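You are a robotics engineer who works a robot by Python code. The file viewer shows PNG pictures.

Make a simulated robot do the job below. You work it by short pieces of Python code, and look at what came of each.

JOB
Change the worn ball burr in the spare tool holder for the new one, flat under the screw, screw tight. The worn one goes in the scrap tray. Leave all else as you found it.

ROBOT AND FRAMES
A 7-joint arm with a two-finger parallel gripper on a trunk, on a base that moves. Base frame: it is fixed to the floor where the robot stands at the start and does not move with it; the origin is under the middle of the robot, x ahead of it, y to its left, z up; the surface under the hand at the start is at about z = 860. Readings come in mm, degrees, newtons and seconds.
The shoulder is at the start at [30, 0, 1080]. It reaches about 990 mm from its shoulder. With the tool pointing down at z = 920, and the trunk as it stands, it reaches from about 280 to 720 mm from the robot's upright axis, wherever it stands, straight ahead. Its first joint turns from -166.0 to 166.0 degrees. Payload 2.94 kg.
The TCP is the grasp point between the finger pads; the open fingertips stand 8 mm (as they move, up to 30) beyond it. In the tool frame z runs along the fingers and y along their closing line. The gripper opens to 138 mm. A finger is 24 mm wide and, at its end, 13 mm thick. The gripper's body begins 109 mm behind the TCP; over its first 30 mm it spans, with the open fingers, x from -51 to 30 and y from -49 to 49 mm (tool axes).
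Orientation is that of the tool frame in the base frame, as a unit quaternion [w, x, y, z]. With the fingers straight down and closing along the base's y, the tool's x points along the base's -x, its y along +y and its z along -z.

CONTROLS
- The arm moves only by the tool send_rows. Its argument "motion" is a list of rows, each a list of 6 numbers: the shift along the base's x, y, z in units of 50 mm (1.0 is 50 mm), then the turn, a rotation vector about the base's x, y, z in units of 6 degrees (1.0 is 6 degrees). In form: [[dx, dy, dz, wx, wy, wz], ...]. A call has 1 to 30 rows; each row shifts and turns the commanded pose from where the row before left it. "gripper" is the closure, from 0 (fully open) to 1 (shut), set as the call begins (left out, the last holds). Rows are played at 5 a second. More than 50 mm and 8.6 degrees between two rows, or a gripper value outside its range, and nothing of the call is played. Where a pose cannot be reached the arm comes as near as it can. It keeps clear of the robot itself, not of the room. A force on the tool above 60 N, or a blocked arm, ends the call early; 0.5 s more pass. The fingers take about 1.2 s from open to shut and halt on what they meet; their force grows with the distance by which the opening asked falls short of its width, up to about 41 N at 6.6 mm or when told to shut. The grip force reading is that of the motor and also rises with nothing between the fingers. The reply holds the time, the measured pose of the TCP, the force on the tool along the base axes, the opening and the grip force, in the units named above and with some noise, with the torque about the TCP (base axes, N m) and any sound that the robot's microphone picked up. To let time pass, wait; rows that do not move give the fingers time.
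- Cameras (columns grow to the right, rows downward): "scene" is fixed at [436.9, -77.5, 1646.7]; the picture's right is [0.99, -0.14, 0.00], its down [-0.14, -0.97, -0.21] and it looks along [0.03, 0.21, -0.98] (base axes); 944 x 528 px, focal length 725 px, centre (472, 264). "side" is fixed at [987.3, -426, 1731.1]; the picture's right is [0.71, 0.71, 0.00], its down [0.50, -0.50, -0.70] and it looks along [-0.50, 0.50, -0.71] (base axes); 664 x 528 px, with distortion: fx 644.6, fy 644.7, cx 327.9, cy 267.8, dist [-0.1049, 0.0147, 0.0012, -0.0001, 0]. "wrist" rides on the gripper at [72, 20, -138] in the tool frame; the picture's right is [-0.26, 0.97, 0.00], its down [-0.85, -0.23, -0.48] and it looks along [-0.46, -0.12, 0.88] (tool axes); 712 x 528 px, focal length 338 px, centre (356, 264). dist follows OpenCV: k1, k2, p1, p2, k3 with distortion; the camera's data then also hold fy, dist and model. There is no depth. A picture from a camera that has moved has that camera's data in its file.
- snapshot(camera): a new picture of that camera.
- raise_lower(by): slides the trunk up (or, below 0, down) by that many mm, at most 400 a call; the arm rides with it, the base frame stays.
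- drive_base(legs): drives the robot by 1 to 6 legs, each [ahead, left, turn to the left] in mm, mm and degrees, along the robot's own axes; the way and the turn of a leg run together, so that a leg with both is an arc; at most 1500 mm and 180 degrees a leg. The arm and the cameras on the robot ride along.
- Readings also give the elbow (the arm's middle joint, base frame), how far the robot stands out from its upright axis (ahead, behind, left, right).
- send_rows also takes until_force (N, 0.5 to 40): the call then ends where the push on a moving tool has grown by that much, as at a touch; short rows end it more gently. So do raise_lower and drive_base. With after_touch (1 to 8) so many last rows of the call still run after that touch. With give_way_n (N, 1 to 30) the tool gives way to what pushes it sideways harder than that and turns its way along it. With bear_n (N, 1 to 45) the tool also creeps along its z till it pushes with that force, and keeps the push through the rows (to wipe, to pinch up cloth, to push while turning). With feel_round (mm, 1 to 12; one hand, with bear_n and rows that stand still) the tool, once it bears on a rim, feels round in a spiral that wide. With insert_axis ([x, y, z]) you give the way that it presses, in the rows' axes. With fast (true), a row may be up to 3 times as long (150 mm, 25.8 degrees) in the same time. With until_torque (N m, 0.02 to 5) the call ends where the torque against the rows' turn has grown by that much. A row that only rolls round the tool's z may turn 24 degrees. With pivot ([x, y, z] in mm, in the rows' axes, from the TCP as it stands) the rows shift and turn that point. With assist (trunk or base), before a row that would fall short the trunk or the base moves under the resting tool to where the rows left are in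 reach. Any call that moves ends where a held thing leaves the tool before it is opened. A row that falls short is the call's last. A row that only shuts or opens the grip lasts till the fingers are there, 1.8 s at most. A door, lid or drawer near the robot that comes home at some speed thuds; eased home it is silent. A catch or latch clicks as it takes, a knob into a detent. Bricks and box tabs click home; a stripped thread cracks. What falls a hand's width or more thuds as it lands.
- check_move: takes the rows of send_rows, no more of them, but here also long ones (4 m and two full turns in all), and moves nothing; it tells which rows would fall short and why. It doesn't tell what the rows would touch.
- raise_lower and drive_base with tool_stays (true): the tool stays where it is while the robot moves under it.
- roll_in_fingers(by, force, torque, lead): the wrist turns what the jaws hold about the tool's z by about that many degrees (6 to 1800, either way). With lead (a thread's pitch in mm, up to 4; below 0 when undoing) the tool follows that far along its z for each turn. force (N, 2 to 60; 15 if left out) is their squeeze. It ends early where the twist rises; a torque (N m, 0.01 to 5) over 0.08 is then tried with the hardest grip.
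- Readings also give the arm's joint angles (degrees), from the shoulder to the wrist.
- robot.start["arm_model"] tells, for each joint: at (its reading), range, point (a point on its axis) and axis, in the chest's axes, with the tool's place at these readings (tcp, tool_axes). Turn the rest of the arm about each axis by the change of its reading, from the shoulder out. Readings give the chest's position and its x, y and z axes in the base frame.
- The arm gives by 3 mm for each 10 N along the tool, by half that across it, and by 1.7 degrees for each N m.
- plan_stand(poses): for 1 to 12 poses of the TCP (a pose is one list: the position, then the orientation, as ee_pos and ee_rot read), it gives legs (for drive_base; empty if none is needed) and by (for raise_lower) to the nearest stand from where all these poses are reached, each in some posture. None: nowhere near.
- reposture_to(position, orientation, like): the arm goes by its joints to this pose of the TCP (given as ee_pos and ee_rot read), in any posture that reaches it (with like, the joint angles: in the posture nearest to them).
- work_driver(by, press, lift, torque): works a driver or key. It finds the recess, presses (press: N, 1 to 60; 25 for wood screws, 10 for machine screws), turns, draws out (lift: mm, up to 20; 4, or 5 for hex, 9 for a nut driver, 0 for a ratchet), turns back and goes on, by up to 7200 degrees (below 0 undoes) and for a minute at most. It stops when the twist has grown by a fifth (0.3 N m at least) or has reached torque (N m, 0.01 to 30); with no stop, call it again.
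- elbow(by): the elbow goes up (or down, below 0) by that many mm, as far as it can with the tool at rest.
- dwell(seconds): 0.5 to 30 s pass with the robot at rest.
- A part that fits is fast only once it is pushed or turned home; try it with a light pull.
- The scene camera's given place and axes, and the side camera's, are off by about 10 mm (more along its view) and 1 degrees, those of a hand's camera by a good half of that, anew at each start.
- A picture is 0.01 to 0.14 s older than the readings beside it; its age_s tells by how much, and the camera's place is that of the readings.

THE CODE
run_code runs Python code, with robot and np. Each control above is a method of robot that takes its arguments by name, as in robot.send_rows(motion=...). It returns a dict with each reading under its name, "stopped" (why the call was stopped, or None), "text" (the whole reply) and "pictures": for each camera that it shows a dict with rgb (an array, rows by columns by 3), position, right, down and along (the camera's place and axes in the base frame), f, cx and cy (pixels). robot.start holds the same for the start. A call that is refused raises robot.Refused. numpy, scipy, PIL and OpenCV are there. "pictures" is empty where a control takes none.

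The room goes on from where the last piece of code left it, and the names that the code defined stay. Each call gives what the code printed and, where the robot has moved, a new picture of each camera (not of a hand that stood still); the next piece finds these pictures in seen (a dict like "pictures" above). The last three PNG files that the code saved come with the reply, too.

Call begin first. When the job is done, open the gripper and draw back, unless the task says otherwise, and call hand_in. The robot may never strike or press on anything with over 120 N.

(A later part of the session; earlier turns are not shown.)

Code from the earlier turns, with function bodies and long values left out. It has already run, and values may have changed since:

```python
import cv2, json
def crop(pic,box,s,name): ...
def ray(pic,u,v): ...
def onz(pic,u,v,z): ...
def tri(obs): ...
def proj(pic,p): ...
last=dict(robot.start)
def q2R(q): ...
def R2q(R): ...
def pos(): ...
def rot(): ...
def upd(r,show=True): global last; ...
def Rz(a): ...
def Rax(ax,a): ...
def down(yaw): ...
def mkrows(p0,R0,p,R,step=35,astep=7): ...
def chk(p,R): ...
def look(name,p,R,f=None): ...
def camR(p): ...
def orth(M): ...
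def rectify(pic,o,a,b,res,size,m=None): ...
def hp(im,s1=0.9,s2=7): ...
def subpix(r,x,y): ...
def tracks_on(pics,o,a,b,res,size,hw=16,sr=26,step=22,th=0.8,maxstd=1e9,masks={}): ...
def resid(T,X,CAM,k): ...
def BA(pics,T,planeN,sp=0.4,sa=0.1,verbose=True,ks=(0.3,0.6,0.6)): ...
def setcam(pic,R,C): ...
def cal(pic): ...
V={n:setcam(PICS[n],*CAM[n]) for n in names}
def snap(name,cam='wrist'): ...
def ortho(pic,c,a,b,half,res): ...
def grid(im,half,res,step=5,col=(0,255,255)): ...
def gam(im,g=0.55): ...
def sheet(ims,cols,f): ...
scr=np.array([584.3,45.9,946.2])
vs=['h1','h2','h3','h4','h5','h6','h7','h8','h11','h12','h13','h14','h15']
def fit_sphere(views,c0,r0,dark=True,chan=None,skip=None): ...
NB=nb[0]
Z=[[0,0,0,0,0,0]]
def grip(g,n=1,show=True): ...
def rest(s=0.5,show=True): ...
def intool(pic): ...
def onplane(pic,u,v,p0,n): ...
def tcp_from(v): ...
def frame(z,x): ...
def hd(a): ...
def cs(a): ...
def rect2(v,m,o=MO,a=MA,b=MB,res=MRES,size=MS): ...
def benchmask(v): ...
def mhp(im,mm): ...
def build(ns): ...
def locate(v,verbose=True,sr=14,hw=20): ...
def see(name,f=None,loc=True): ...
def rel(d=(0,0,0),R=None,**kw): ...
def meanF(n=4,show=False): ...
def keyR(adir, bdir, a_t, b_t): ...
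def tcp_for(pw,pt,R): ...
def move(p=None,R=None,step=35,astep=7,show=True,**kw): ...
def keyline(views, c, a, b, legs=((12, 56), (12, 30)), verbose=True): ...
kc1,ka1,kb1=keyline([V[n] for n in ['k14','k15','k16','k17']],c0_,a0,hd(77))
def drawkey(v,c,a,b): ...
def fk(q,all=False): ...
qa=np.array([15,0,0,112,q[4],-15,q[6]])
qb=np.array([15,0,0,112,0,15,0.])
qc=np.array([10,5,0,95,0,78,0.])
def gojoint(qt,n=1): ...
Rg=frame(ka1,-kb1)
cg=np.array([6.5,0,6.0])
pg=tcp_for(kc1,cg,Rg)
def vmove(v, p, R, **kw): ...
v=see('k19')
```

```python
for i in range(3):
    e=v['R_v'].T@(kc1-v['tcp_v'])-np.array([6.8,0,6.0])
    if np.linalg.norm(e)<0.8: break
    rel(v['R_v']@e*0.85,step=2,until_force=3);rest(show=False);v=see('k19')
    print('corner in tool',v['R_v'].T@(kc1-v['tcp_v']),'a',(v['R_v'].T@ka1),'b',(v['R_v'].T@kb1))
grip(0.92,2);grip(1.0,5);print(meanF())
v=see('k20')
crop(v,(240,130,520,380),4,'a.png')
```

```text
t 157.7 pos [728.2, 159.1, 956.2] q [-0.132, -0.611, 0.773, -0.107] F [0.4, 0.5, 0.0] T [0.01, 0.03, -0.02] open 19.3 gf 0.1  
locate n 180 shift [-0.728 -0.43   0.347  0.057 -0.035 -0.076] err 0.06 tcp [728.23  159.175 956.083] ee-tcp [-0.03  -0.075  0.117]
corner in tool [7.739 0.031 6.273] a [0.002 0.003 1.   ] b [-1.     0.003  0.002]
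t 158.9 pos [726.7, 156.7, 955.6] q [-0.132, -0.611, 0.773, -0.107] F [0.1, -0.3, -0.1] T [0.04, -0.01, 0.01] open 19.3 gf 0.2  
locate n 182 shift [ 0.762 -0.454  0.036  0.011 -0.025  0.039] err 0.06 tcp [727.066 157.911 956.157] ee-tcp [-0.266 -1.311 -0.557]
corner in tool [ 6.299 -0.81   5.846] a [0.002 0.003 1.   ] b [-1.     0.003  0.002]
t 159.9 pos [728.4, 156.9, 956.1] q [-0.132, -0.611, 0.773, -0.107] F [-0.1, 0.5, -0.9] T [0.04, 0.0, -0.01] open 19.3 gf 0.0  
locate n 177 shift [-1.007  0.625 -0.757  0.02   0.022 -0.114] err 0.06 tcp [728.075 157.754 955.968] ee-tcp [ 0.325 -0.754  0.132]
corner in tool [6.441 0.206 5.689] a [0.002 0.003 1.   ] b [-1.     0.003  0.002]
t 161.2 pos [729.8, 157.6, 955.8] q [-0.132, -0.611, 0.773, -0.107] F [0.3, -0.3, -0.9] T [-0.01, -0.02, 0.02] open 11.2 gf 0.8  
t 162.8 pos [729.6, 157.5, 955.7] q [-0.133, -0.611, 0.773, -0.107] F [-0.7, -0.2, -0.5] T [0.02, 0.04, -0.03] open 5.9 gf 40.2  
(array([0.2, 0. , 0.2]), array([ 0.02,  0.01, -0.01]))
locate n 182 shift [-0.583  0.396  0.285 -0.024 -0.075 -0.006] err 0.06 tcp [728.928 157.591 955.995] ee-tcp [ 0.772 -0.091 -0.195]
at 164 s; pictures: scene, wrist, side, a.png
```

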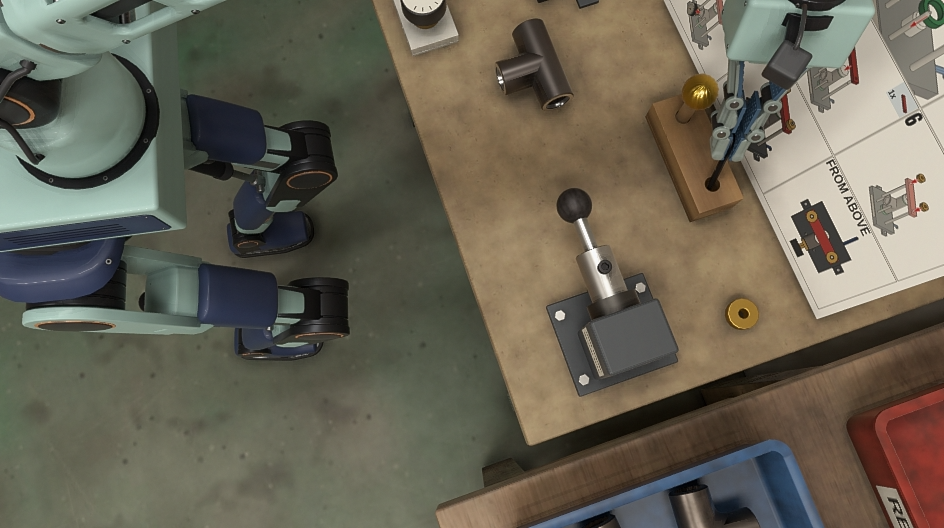

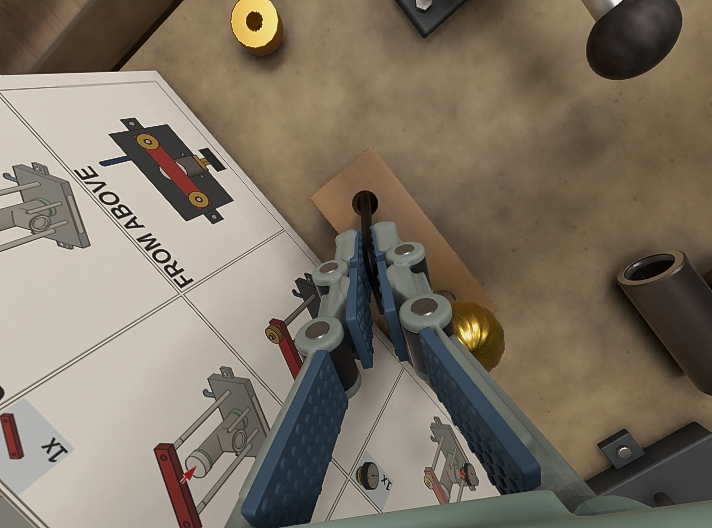

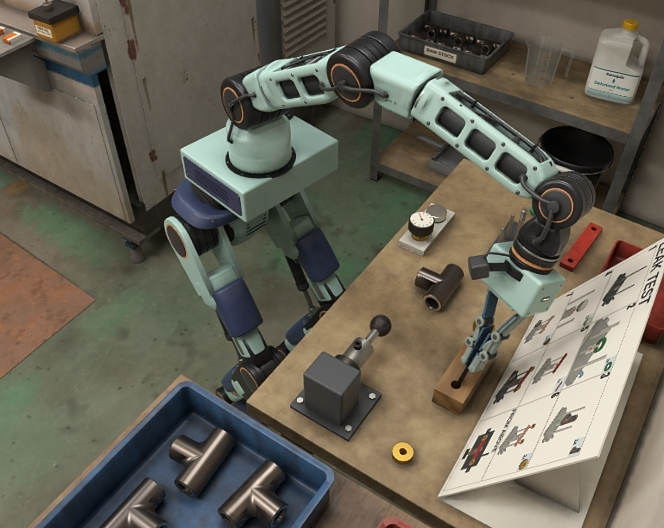

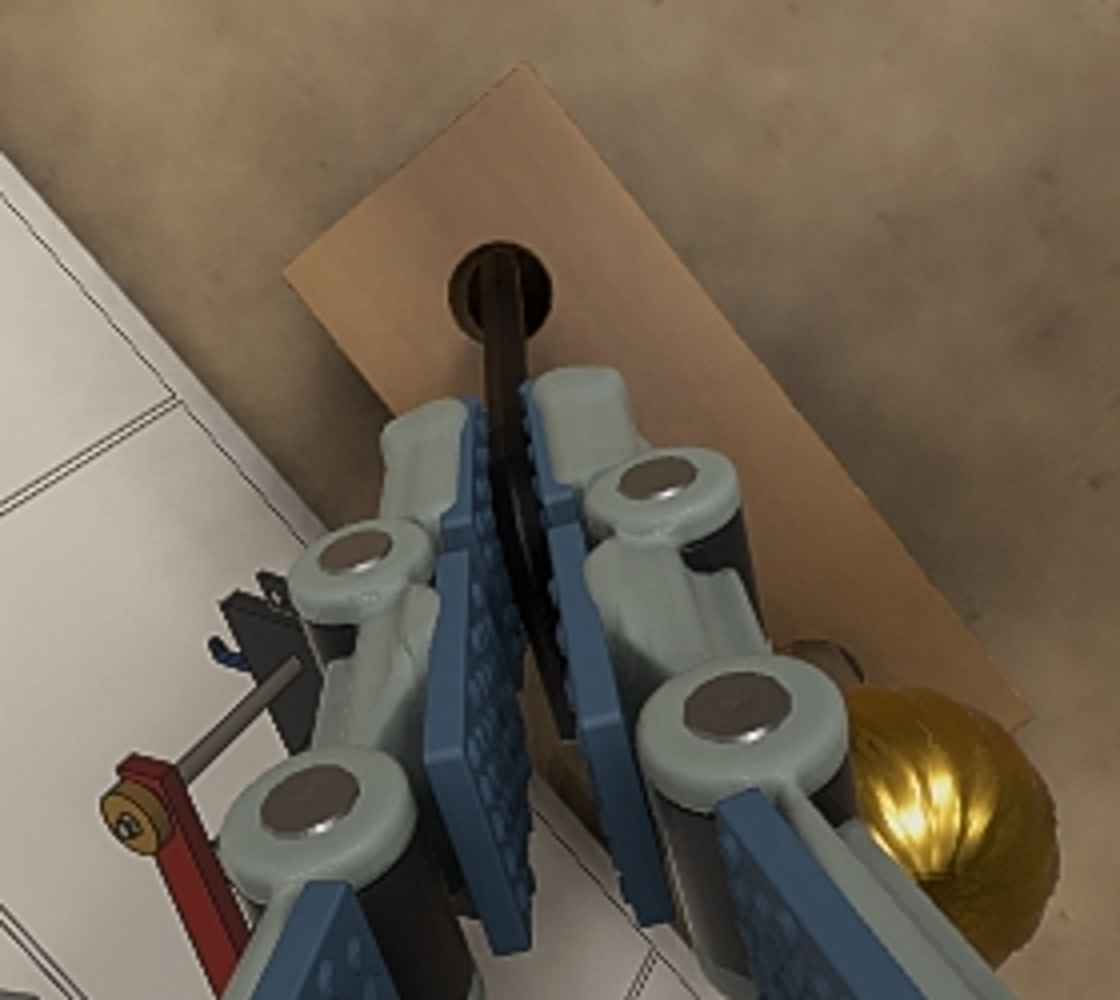

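```python
c_t=v['R_v'].T@(kc1-v['tcp_v']);print(c_t)
rel(-40*ka1+4*rot()[:,0],step=4,until_force=5)
rel([0,0,40],step=15)
tip_t=np.array([c_t[0],0,c_t[2]+91.5])
move(tcp_for([640,110,985],tip_t,down(40)),down(40),step=20,astep=5);rest()
v=see('k21');print(last['joint angles'])
crop(v,(280,130,450,330),6,'a.png')
print(proj(intool(v),tip_t))
```

```text
[6.472 1.069 5.721]
t 166.4 pos [731.3, 169.0, 995.7] q [-0.132, -0.611, 0.773, -0.107] F [-0.2, 0.5, -0.1] T [-0.01, 0.0, 0.01] open 5.9 gf 39.9  
t 167.4 pos [730.4, 168.5, 1034.5] q [-0.132, -0.611, 0.773, -0.107] F [0.5, -0.4, -0.7] T [-0.01, 0.02, -0.03] open 5.9 gf 39.6  
t 169.7 pos [646.0, 114.5, 1078.9] q [-0.001, -0.344, 0.939, -0.001] F [0.3, -0.3, -0.1] T [-0.03, 0.03, 0.02] open 5.9 gf 40.1  
t 170.2 pos [646.0, 114.7, 1078.8] q [-0.002, -0.345, 0.939, -0.001] F [0.5, 0.2, 0.2] T [-0.01, -0.04, 0.02] open 5.9 gf 39.9  
locate n 314 shift [ 0.669 -0.255 -0.169  0.129 -0.029  0.041] err 0.04 tcp [ 646.212  114.334 1079.085] ee-tcp [-0.212  0.366 -0.285]
[21.6, 33.5, 10.8, 64.3, -6.2, 82.7, -52.6]
[364.47  195.567]
at 170 s; pictures: scene, wrist, side, a.png
```

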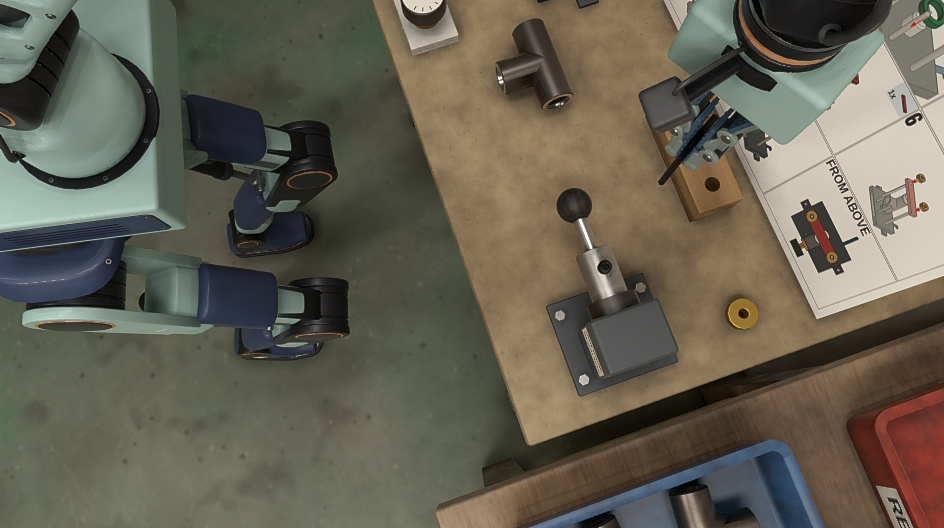

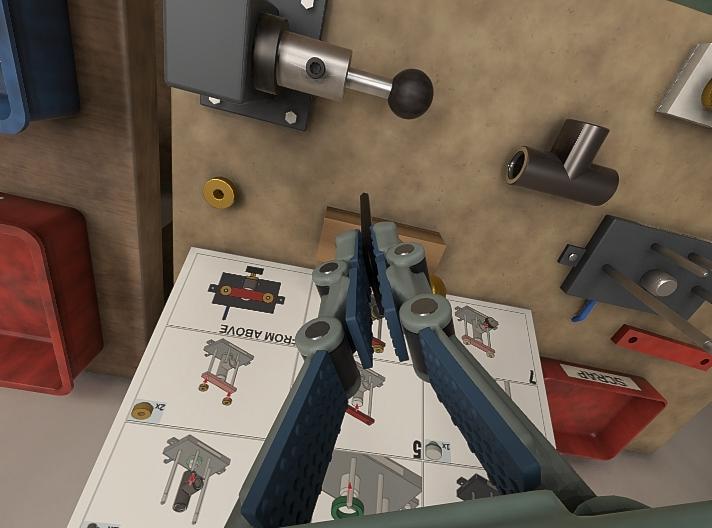

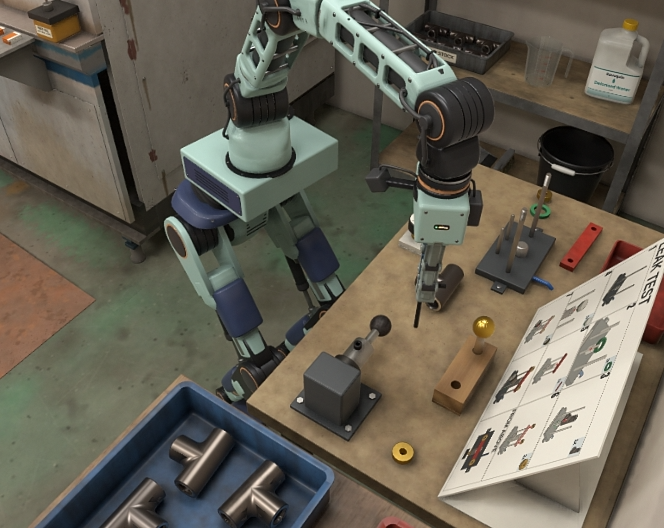

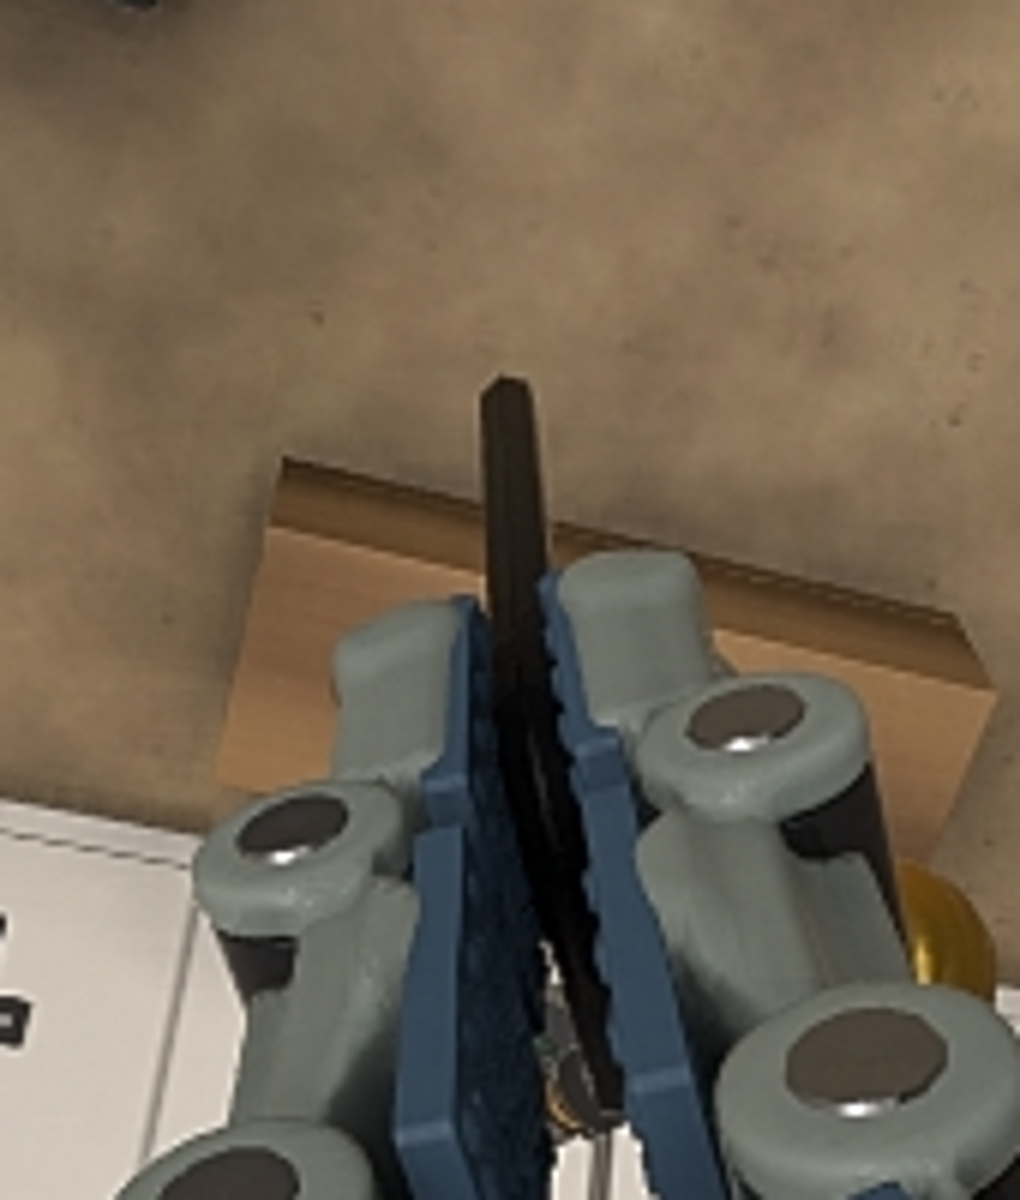

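```python
def hexang(v,c,r=3.25):
    th=np.radians(np.arange(0,360,3.));out=0
    for rr in (r-0.25,r,r+0.25):
        uv=proj(v,c+rr*np.c_[np.cos(th),np.sin(th),0*th]).astype(np.float32)
        g=cv2.remap(v['rgb'].astype(np.float32).mean(2),uv[0][None],uv[1][None],cv2.INTER_CUBIC)[0]
        out=out+np.mean(-g*np.exp(6j*th))
    return out
hs=[hexang(V[n],scr) for n in vs];print([(n,round(np.degrees(np.angle(h))/6%60),round(abs(h),1)) for n,h in zip(vs,hs)]);HEX0=np.degrees(np.angle(sum(hs)))/6%60;print(HEX0)
yaw=HEX0-60
Rs_=down(yaw)
move(tcp_for(scr+[0,0,30],tip_t,Rs_),Rs_,step=20)
move(tcp_for(scr+[0,0,6],tip_t,Rs_),Rs_,step=5);rest()
v=see('k22');print(last['joint angles'])
print('tip-scr',v['tcp_v']+v['R_v']@tip_t-scr)
crop(v,(310,150,420,260),9,'a.png')
```

```text
[('h1', 10, np.float64(6.6)), ('h2', 22, np.float64(1.4)), ('h3', 28, np.float64(6.1)), ('h4', 2, np.float64(3.5)), ('h5', 14, np.float64(6.4)), ('h6', 25, np.float64(1.9)), ('h7', 20, np.float64(0.6)), ('h8', 14, np.float64(3.9)), ('h11', 8, np.float64(4.0)), ('h12', 14, np.float64(7.5)), ('h13', 6, np.float64(4.9)), ('h14', 19, np.float64(3.8)), ('h15', 21, np.float64(1.2))]
14.009373188639117
t 173.2 pos [588.8, 39.2, 1075.9] q [0.001, 0.393, 0.92, 0.001] F [-0.7, -0.3, 1.1] T [-0.02, -0.01, 0.0] open 5.9 gf 39.6  
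t 174.9 pos [589.1, 41.9, 1048.7] q [0.002, 0.391, 0.921, 0.002] F [-0.1, -0.6, 0.6] T [-0.01, -0.01, 0.0] open 5.9 gf 39.8  
t 175.4 pos [589.1, 41.7, 1048.6] q [0.002, 0.391, 0.921, 0.002] F [-0.3, -0.8, 0.0] T [0.0, 0.0, -0.04] open 5.9 gf 39.9  
locate n 135 shift [-0.154 -0.504 -0.707  0.066  0.062  0.05 ] err 0.04 tcp [ 589.143   41.085 1049.45 ] ee-tcp [-0.043  0.615 -0.85 ]
[19.9, 28.4, -7.0, 77.0, 3.6, 74.6, 18.5]
tip-scr [0.744 0.044 6.022]
at 175 s; pictures: scene, wrist, side, a.png
```

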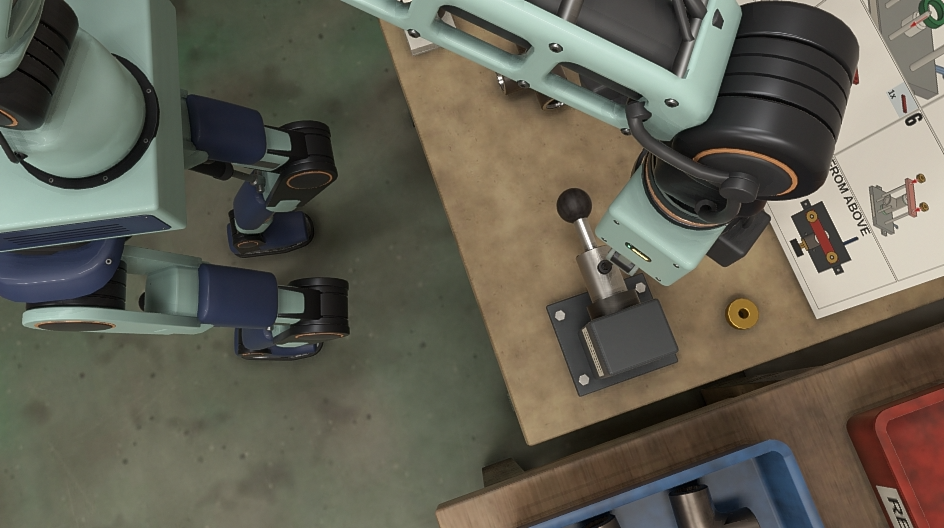

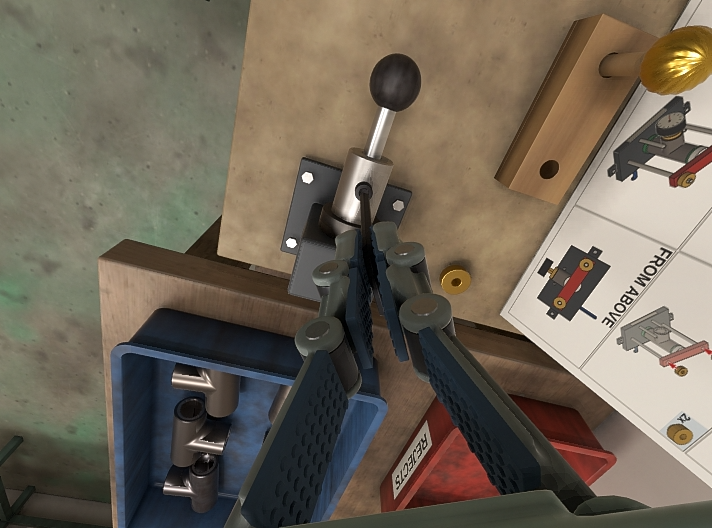

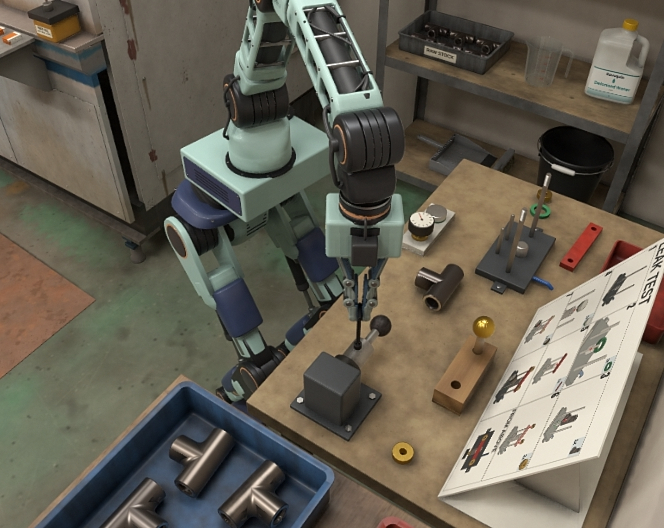

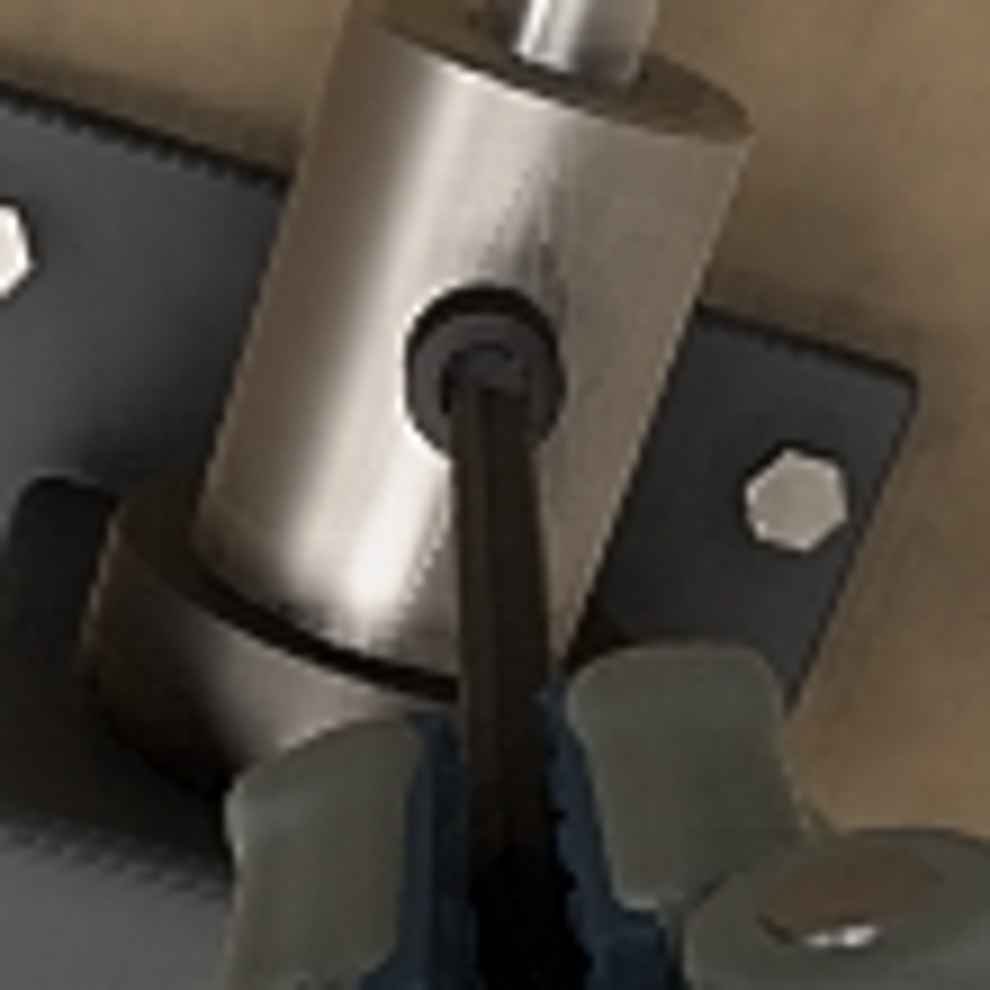

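```python
def keysil(v,tip,top,S=8,box=(345,180,385,220)):
    t=intool(v);hx=np.array([3.46*hd(a) for a in range(0,360,60)])
    P=np.r_[tip+hx,top+hx];uv=(proj(t,P).T+0.5-box[:2])*S
    m=np.zeros(((box[3]-box[1])*S,(box[2]-box[0])*S),np.uint8)
    cv2.fillConvexPoly(m,cv2.convexHull(np.round((uv-0.5)*16).astype(np.int32)),255,cv2.LINE_8,4)
    return cv2.resize(m.astype(np.float32)/255,(box[2]-box[0],box[3]-box[1]),interpolation=cv2.INTER_AREA)
def fittip(v,tip,top,box=(350,180,380,205)):
    g=v['rgb'][box[1]:box[3],box[0]:box[2],0].astype(np.float32);best=[]
    for dx in np.arange(-3,3.01,0.15):
        for dy in np.arange(-1.5,1.51,0.15):
            m=keysil(v,tip+[dx,dy,0],top,box=box);best.append((np.corrcoef(m.ravel(),g.ravel())[0,1],dx,dy))
    b=min(best);print('tipfit',np.round(b,3));return tip+[b[1],b[2],0]
tip_f=fittip(V['k21'],tip_t,np.array([c_t[0],0,16]));print(tip_f)
tip_t=tip_f
print('tip-scr',v['tcp_v']+v['R_v']@tip_t-scr)
def tiperr(name='t'):
    global v
    v=snap(name);v=V[name]=locate(v,False);e=v['tcp_v']+v['R_v']@tip_t-scr
    print('tip-scr',e,'axis',v['R_v'][:,2],'yaw',np.degrees(np.arctan2(-v['R_v'][1,0],-v['R_v'][0,0])).round(1));return e
e=tiperr()
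rel([-e[0],-e[1],-4],step=2);rest(show=False);e=tiperr()
```

```text
tipfit [-0.975 -0.75  -0.45 ]
[ 5.722 -0.45  97.221]
tip-scr [ 0.941 -0.809  6.021]
tip-scr [ 0.938 -0.808  5.993] axis [ 0.004  0.002 -1.   ] yaw -46.0
t 176.3 pos [588.5, 42.5, 1046.2] q [0.002, 0.391, 0.921, 0.002] F [-0.3, 0.5, 0.5] T [0.01, -0.01, 0.0] open 5.9 gf 40.0  
tip-scr [0.544 0.241 2.695] axis [ 0.004  0.002 -1.   ] yaw -46.0
at 177 s; pictures: scene, wrist, side
```

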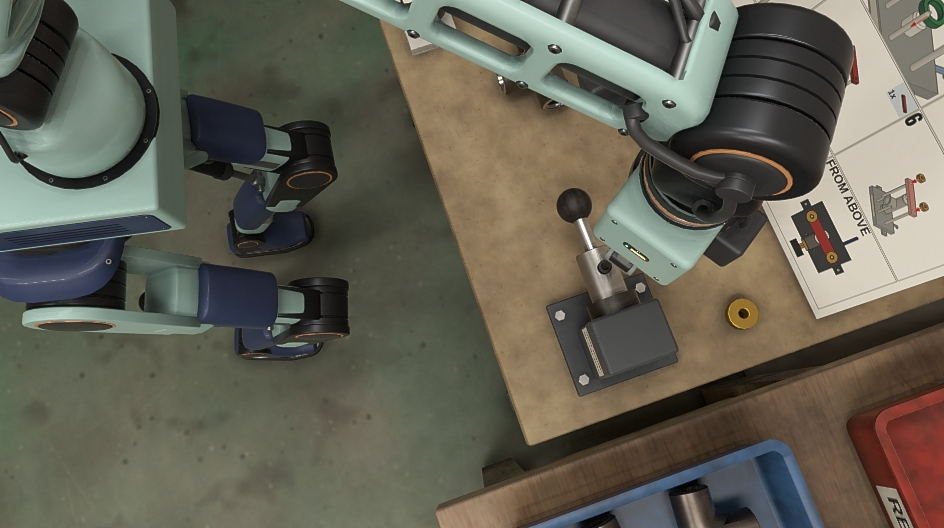

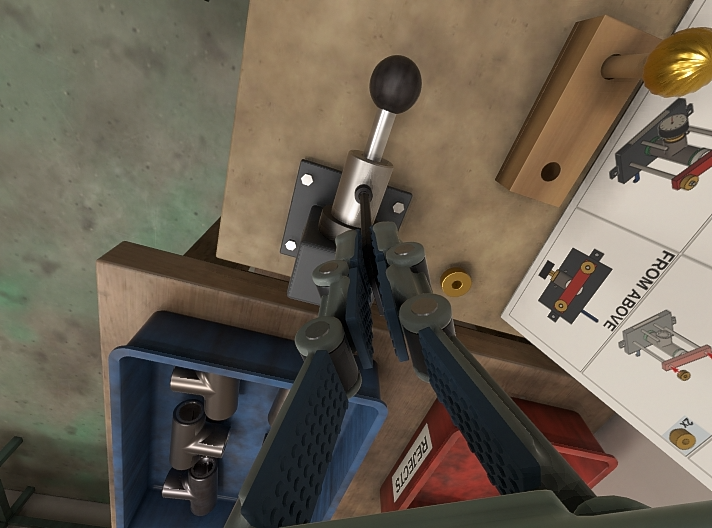

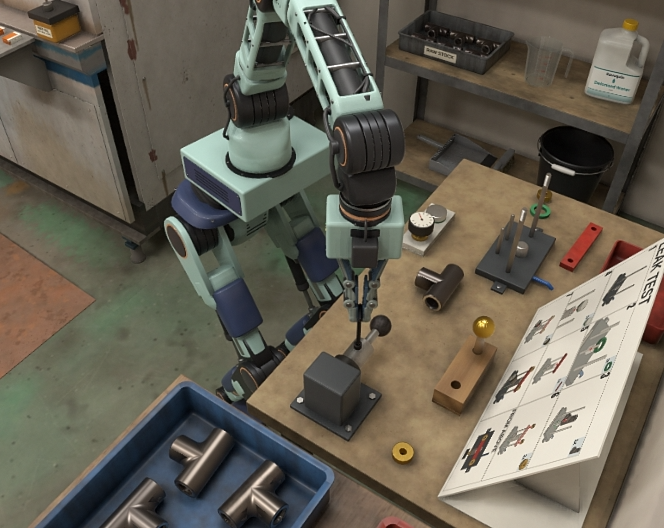

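```python
rel([-0.4,-0.2,-1.2],show=False);rest(show=False);e=tiperr()
for i in range(10):
    rel([0,0,-1],show=False);F,Tq=meanF();print(pos(),F,Tq)
    if F[2]>6: break
e=tiperr()
crop(v,(310,150,420,260),9,'a.png')
```

```text
tip-scr [0.55  0.21  1.585] axis [ 0.004  0.002 -1.   ] yaw -46.0
[ 588.4   43.  1044.8] [-0.4  0.1  0.7] [ 0.01  0.02 -0.03]
[ 587.6   43.  1043.5] [ 0.2 -0.1  1.5] [-0.02 -0.04 -0.03]
[ 587.6   43.  1043.4] [ 0.5 -0.6  1. ] [-0.07 -0.11 -0.03]
[ 587.6   42.2 1041.5] [ 0.6  0.  -0.6] [-0.04 -0.06 -0.02]
[ 587.2   42.2 1040.4] [ 1.  -0.4  0.6] [-0.02 -0.17 -0.02]
[ 588.6   42.1 1040.5] [1.  0.  0.3] [ 0.01 -0.12  0.03]
[ 588.2   42.2 1040.4] [ 2.4 -0.1  2.9] [-0.03 -0.17 -0.02]
[ 587.9   42.8 1038.8] [ 3.3 -0.9  4.8] [-0.01 -0.21  0.03]
[ 588.2   43.2 1038.8] [ 2.  -0.7  6.2] [-0.11 -0.12 -0.02]
tip-scr [ 0.026 -0.229 -4.422] axis [ 0.002 -0.002 -1.   ] yaw -46.0
at 189 s; pictures: scene, wrist, side, a.png
```

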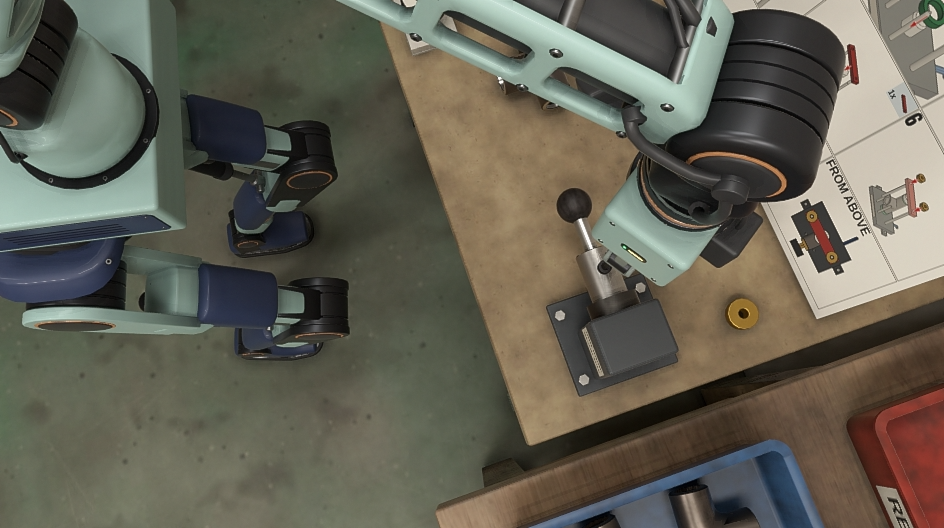

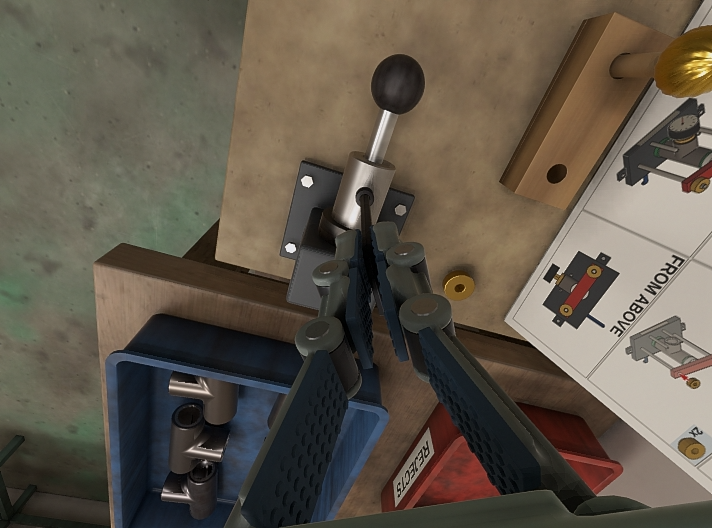

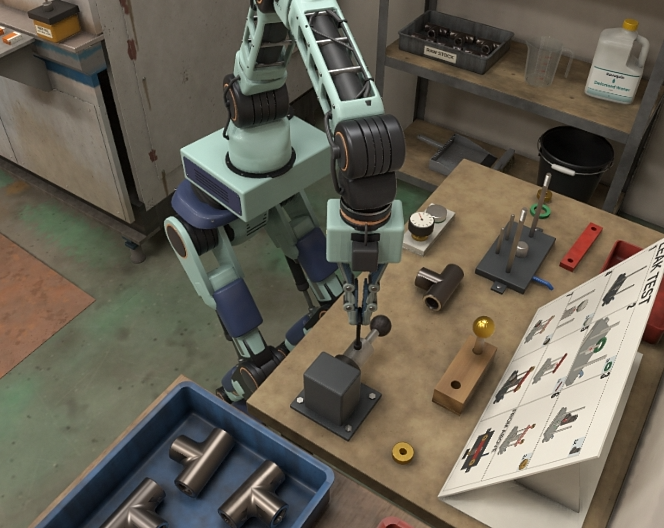

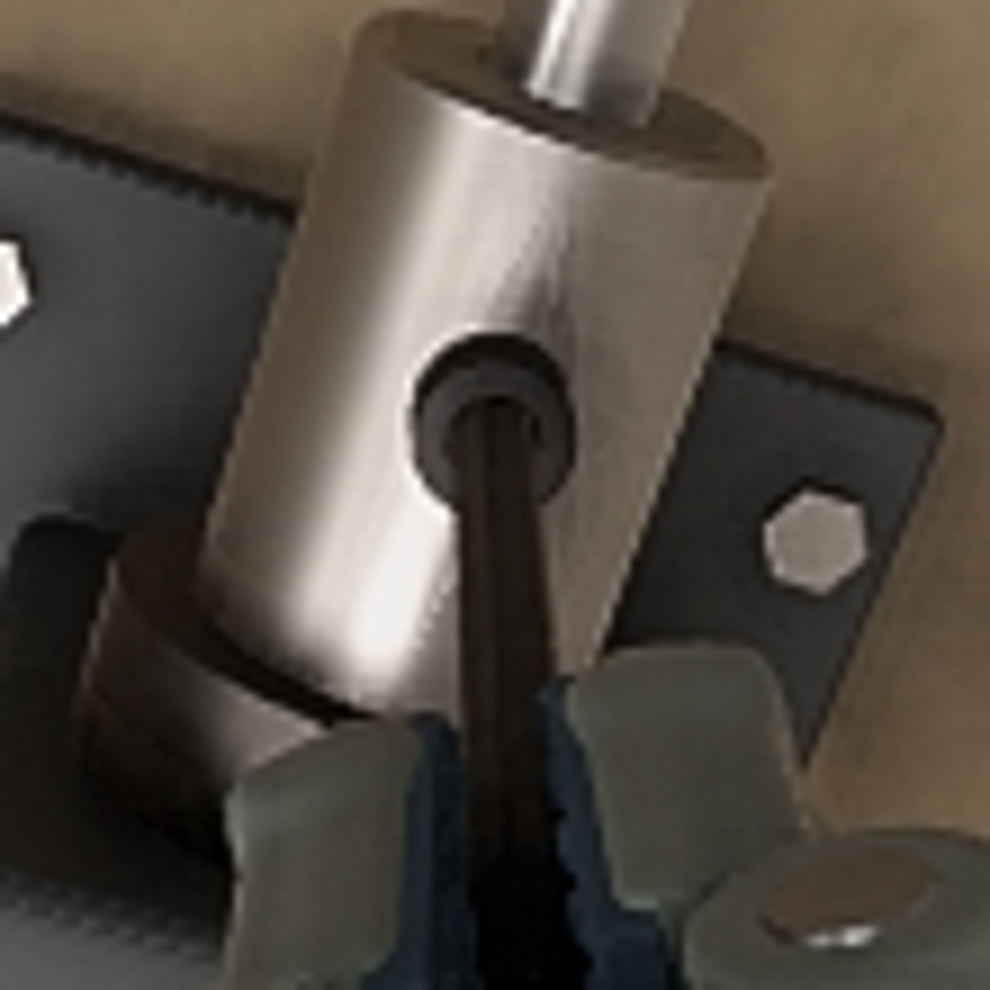

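```python
def yawnow(): R=rot();return np.degrees(np.arctan2(-R[1,0],-R[0,0]))
def turn(a,n=1,dz=0,dxy=(0,0),**kw):
    piv=(rot()@tip_t).tolist()
    rows=[[dxy[0]/n/50,dxy[1]/n/50,dz/n/50,0,0,a/n/6]]*n
    r=upd(robot.send_rows(motion=rows+Z*3,pivot=piv,**kw),False)
    F=np.array(r['wrist_force']);Tt=np.array(r['ft_torque'])-np.cross(np.array(piv)/1000,F)
    print('yaw %.1f'%yawnow(),'tip',(pos()+rot()@tip_t-scr).round(1),'F',F,'Ttip',Tt.round(2),'open',r['opening'],r['gripper_force'],r['stopped'] or '',[l for l in r['text'].split('\n') if 'sound' in l or 'heard' in l])
    return F,Tt
for i in range(10):
    F,Tt=turn(3)
    if abs(Tt[2])>0.9 or last['opening']>7.5 or np.linalg.norm(F[:2])>10: break
e=tiperr()
crop(v,(300,150,440,330),6,'a.png')
```

```text
yaw -43.2 tip [-0.4 -0.5 -3.7] F [ 1.2 -0.6  6.9] Ttip [-0.02 -0.04 -0.09] open 5.9 40.2  []
yaw -40.5 tip [-1.   1.1 -4.3] F [ 1.5 -1.7  6.2] Ttip [ 0.13 -0.08 -0.37] open 5.9 40.4  []
yaw -37.8 tip [-0.6  1.4 -4.2] F [1.2 0.2 6.2] Ttip [ 0.06 -0.21 -0.56] open 6.1 39.7  []
yaw -35.0 tip [-0.7  1.5 -4.1] F [ 2.7 -1.4  7.8] Ttip [ 0.21 -0.11 -0.58] open 6.1 40.5  []
yaw -32.2 tip [-0.6  1.6 -4.2] F [ 2.5 -0.7  7.6] Ttip [ 0.26 -0.06 -0.58] open 6.1 40.2  []
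yaw -29.0 tip [ 1.8  1.4 -4.2] F [1.8 0.  9. ] Ttip [ 0.16 -0.18 -0.52] open 6.1 40.1  []
yaw -25.8 tip [ 1.6  1.7 -4.1] F [1.2 1.3 7.2] Ttip [ 0.11 -0.15 -0.45] open 6.1 40.4  []
yaw -22.4 tip [-0.9  1.5 -3.7] F [0.4 1.  7.3] Ttip [ 0.09 -0.17 -0.32] open 6.1 40.1  []
yaw -19.2 tip [-0.8  1.5 -3.7] F [ 0.5 -0.9  8.4] Ttip [ 0.2  -0.04 -0.28] open 6.1 40.0  []
yaw -16.0 tip [-0.9  1.4 -3.7] F [0.2 0.3 7.5] Ttip [ 0.09 -0.06 -0.11] open 5.9 40.0  []
tip-scr [-0.02   0.592 -4.312] axis [-0.002  0.001 -1.   ] yaw -16.0
at 198 s; pictures: scene, wrist, side, a.png
```

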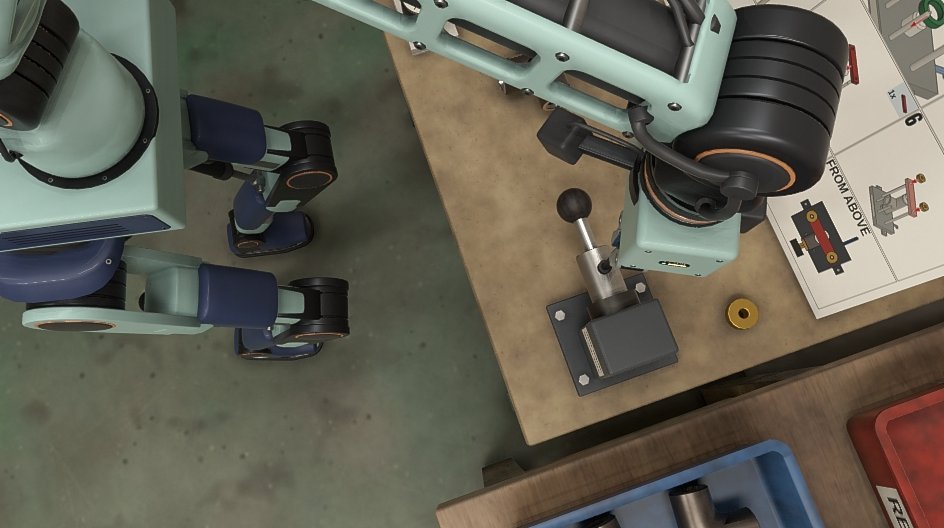

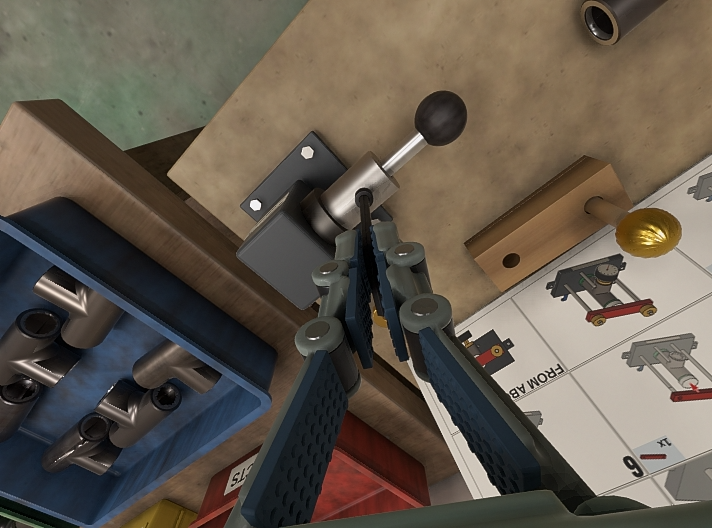

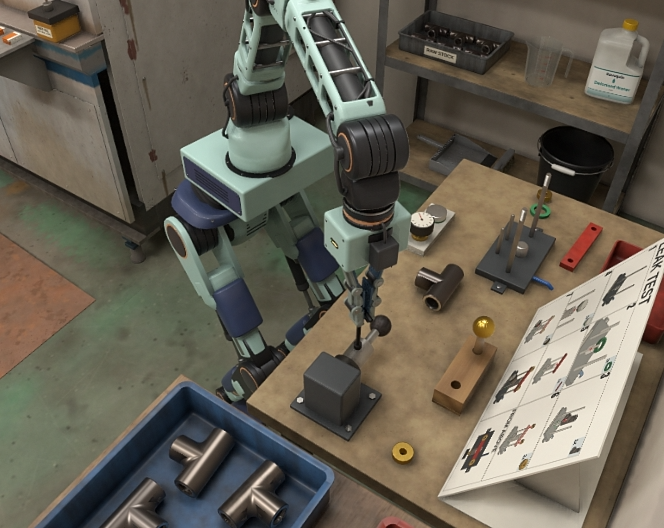

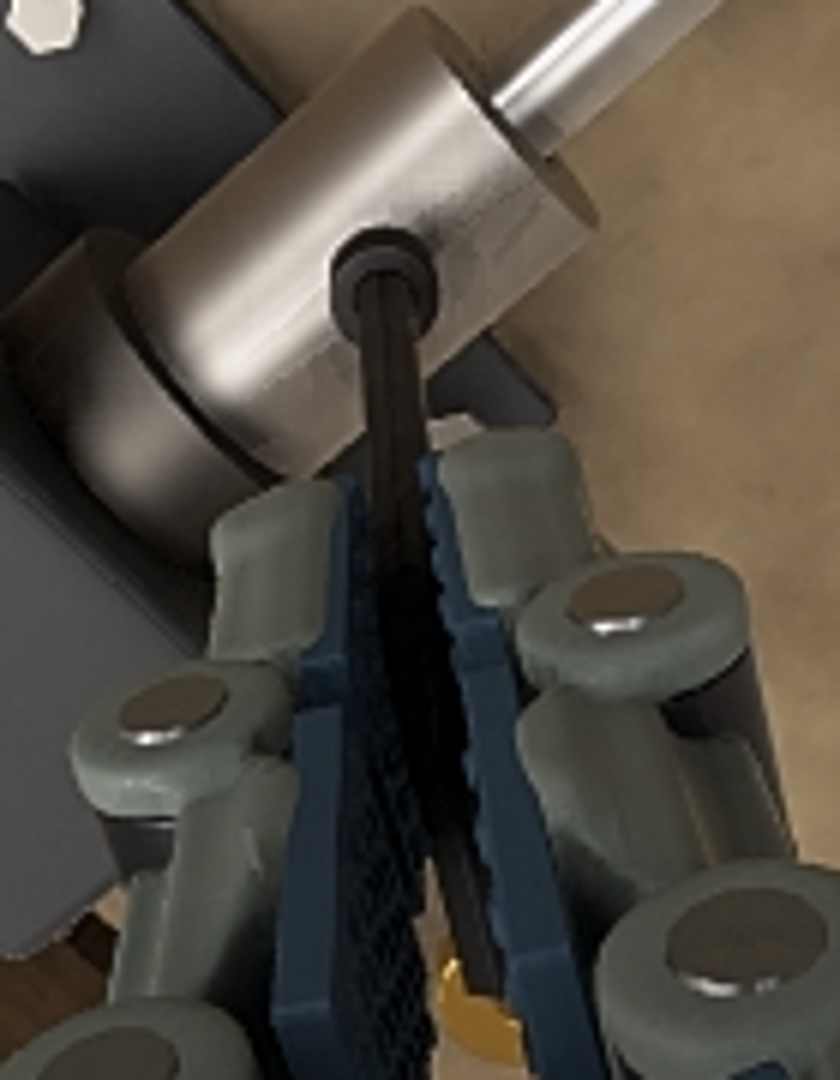

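```python
def spin(total,stepdeg=15,fz=5,tmax=0.35):
    F,_=meanF();done=0
    while abs(done)<abs(total)-1e-6:
        a=np.sign(total)*min(stepdeg,abs(total)-abs(done));done+=a
        F,Tt=turn(a,n=int(np.ceil(abs(a)/5)),dz=float(np.clip(0.2*(F[2]-fz),-0.6,0.6))+a/360*1.25,dxy=np.clip(0.2*F[:2],-0.6,0.6))
        if abs(Tt[2])>tmax or last['stopped'] or np.linalg.norm(F[:2])>9: print('halt');break
    return done
UND=30+spin(150)
print(UND,last['joint angles'])
e=tiperr()
```

```text
yaw -1.0 tip [-0.1  0.5 -4.8] F [ 1.4 -0.2  8. ] Ttip [-0.05 -0.03 -0.08] open 5.9 39.9  []
yaw 14.0 tip [-2.5  0.4 -6.6] F [-0.2  1.1  6.6] Ttip [-0.07 -0.01 -0.1 ] open 5.9 39.6  []
yaw 29.1 tip [-0.6  0.3 -3.8] F [ 0.7 -0.5  5.3] Ttip [ 0.04  0.02 -0.06] open 5.9 40.3  []
yaw 44.0 tip [-0.1 -0.4 -4.2] F [ 2.2 -1.5  4.7] Ttip [ 0.1   0.11 -0.06] open 5.9 40.4  []
yaw 58.9 tip [-0.  -1.1 -3.8] F [0.2 0.1 4.1] Ttip [ 0.02  0.03 -0.05] open 5.9 40.0  []
yaw 74.1 tip [-0.9  0.4 -3.8] F [ 2.4 -0.9  4.2] Ttip [ 0.07  0.13 -0.05] open 5.9 40.0  []
yaw 89.0 tip [-1.2 -0.9 -2.9] F [0.1 0.9 7.3] Ttip [-0.02  0.05 -0.08] open 5.9 40.1  []
yaw 104.0 tip [ 0.   0.4 -4.2] F [-0.2 -0.5  5.6] Ttip [ 0.05  0.05 -0.06] open 5.9 40.2  []
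yaw 119.1 tip [-0.9  0.3 -4.9] F [ 1.2 -0.6  6.2] Ttip [ 0.07  0.14 -0.11] open 5.9 39.8  []
yaw 134.1 tip [ 1.3  0.7 -4.7] F [ 1.6 -0.7  5.5] Ttip [ 0.03  0.1  -0.1 ] open 5.9 40.0  []
180 [44.0, 29.4, 29.2, 80.7, -14.4, 73.5, -148.5]
tip-scr [-0.15  -0.572 -3.808] axis [ 0.001  0.003 -1.   ] yaw 134.1
at 212 s; pictures: scene, wrist, side
```

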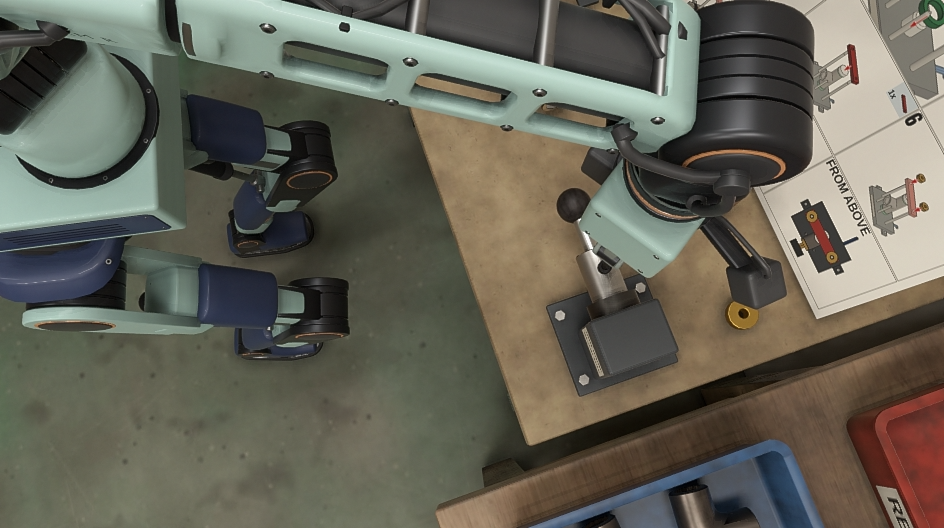

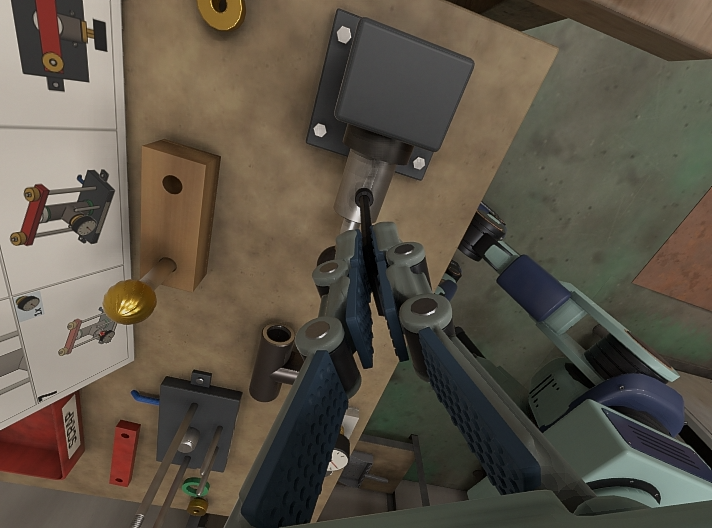

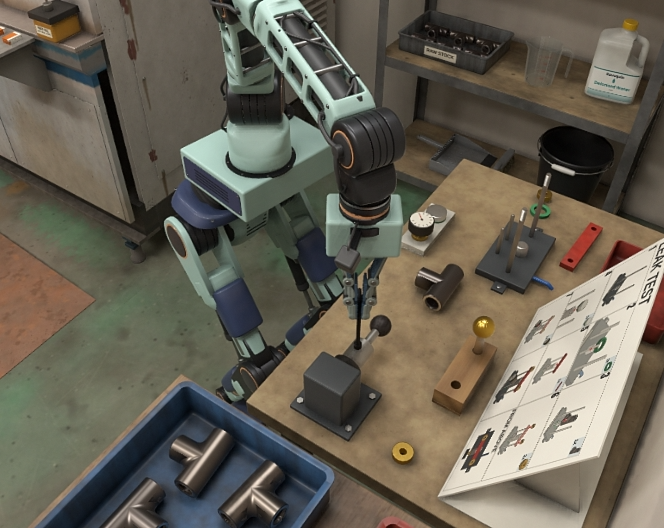

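```python
def yawmove(total,stepdeg=8):
    piv=(rot()@tip_t).tolist();n=int(np.ceil(abs(total)/stepdeg));rows=[[0,0,0,0,0,total/n/6]]*n
    while rows:
        r=upd(robot.send_rows(motion=rows[:30],pivot=(rot()@tip_t).tolist()));rows=rows[30:]
        if r['stopped'] or 'out of reach' in r['text']: print(r['text']);raise RuntimeError
def pullout(h=10):
    r=rel([0,0,h],step=1.5,until_force=15)
    if r['stopped']: raise RuntimeError
def insert(top,fz=5):
    for k in range(5):
        e=tiperr();d=np.array([-e[0],-e[1],top+2-e[2]])
        if np.linalg.norm(d[:2])<0.55 and abs(d[2])<1.2: break
        rel(d*0.85,step=2,show=False);rest(show=False)
    for i in range(14):
        rel([0,0,-1],show=False);F,Tq=meanF(3)
        if F[2]>fz: break
    print('steps',i+1,'F',F);e=tiperr();return e[2]-top
turn(-1.5)
pullout()
yawmove(-298.5);print(last['joint angles'],yawnow())
d=insert(UND/360*1.25);print('depth',d)
```

```text
yaw 132.9 tip [ 1.2  0.8 -4.7] F [-0.3  0.8  2.1] Ttip [-0.06 -0.06 -0.01] open 5.9 39.5  []
t 214.9 pos [579.5, 50.1, 1048.1] q [-0.001, 0.917, -0.4, 0.001] F [-0.2, 0.3, 0.5] T [0.0, 0.0, 0.0] open 5.9 gf 40.1  
t 221.3 pos [583.5, 38.7, 1048.5] q [0.0, 0.784, 0.621, 0.001] F [0.2, 0.4, 0.0] T [0.0, 0.02, 0.0] open 5.9 gf 39.8  
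t 223.4 pos [577.9, 44.4, 1048.7] q [-0.003, 0.992, 0.123, 0.0] F [-0.5, -0.6, -0.4] T [-0.01, -0.02, -0.04] open 5.9 gf 40.2  
[5.7, 29.2, -28.3, 79.2, 14.2, 75.1, 130.7] -165.86384593846802
tip-scr [ 1.195 -0.539  5.084] axis [-0.001  0.007 -1.   ] yaw -165.9
tip-scr [-0.391 -1.184  2.358] axis [ 0.     0.007 -1.   ] yaw -165.7
tip-scr [-0.191  0.289  2.188] axis [-0.     0.007 -1.   ] yaw -165.7
steps 4 F [ 0.1 -0.6  7.4]
tip-scr [-0.122  0.914  1.052] axis [ 0.003  0.006 -1.   ] yaw -165.7
depth 0.4266132391899191
at 230 s; pictures: scene, wrist, side
```

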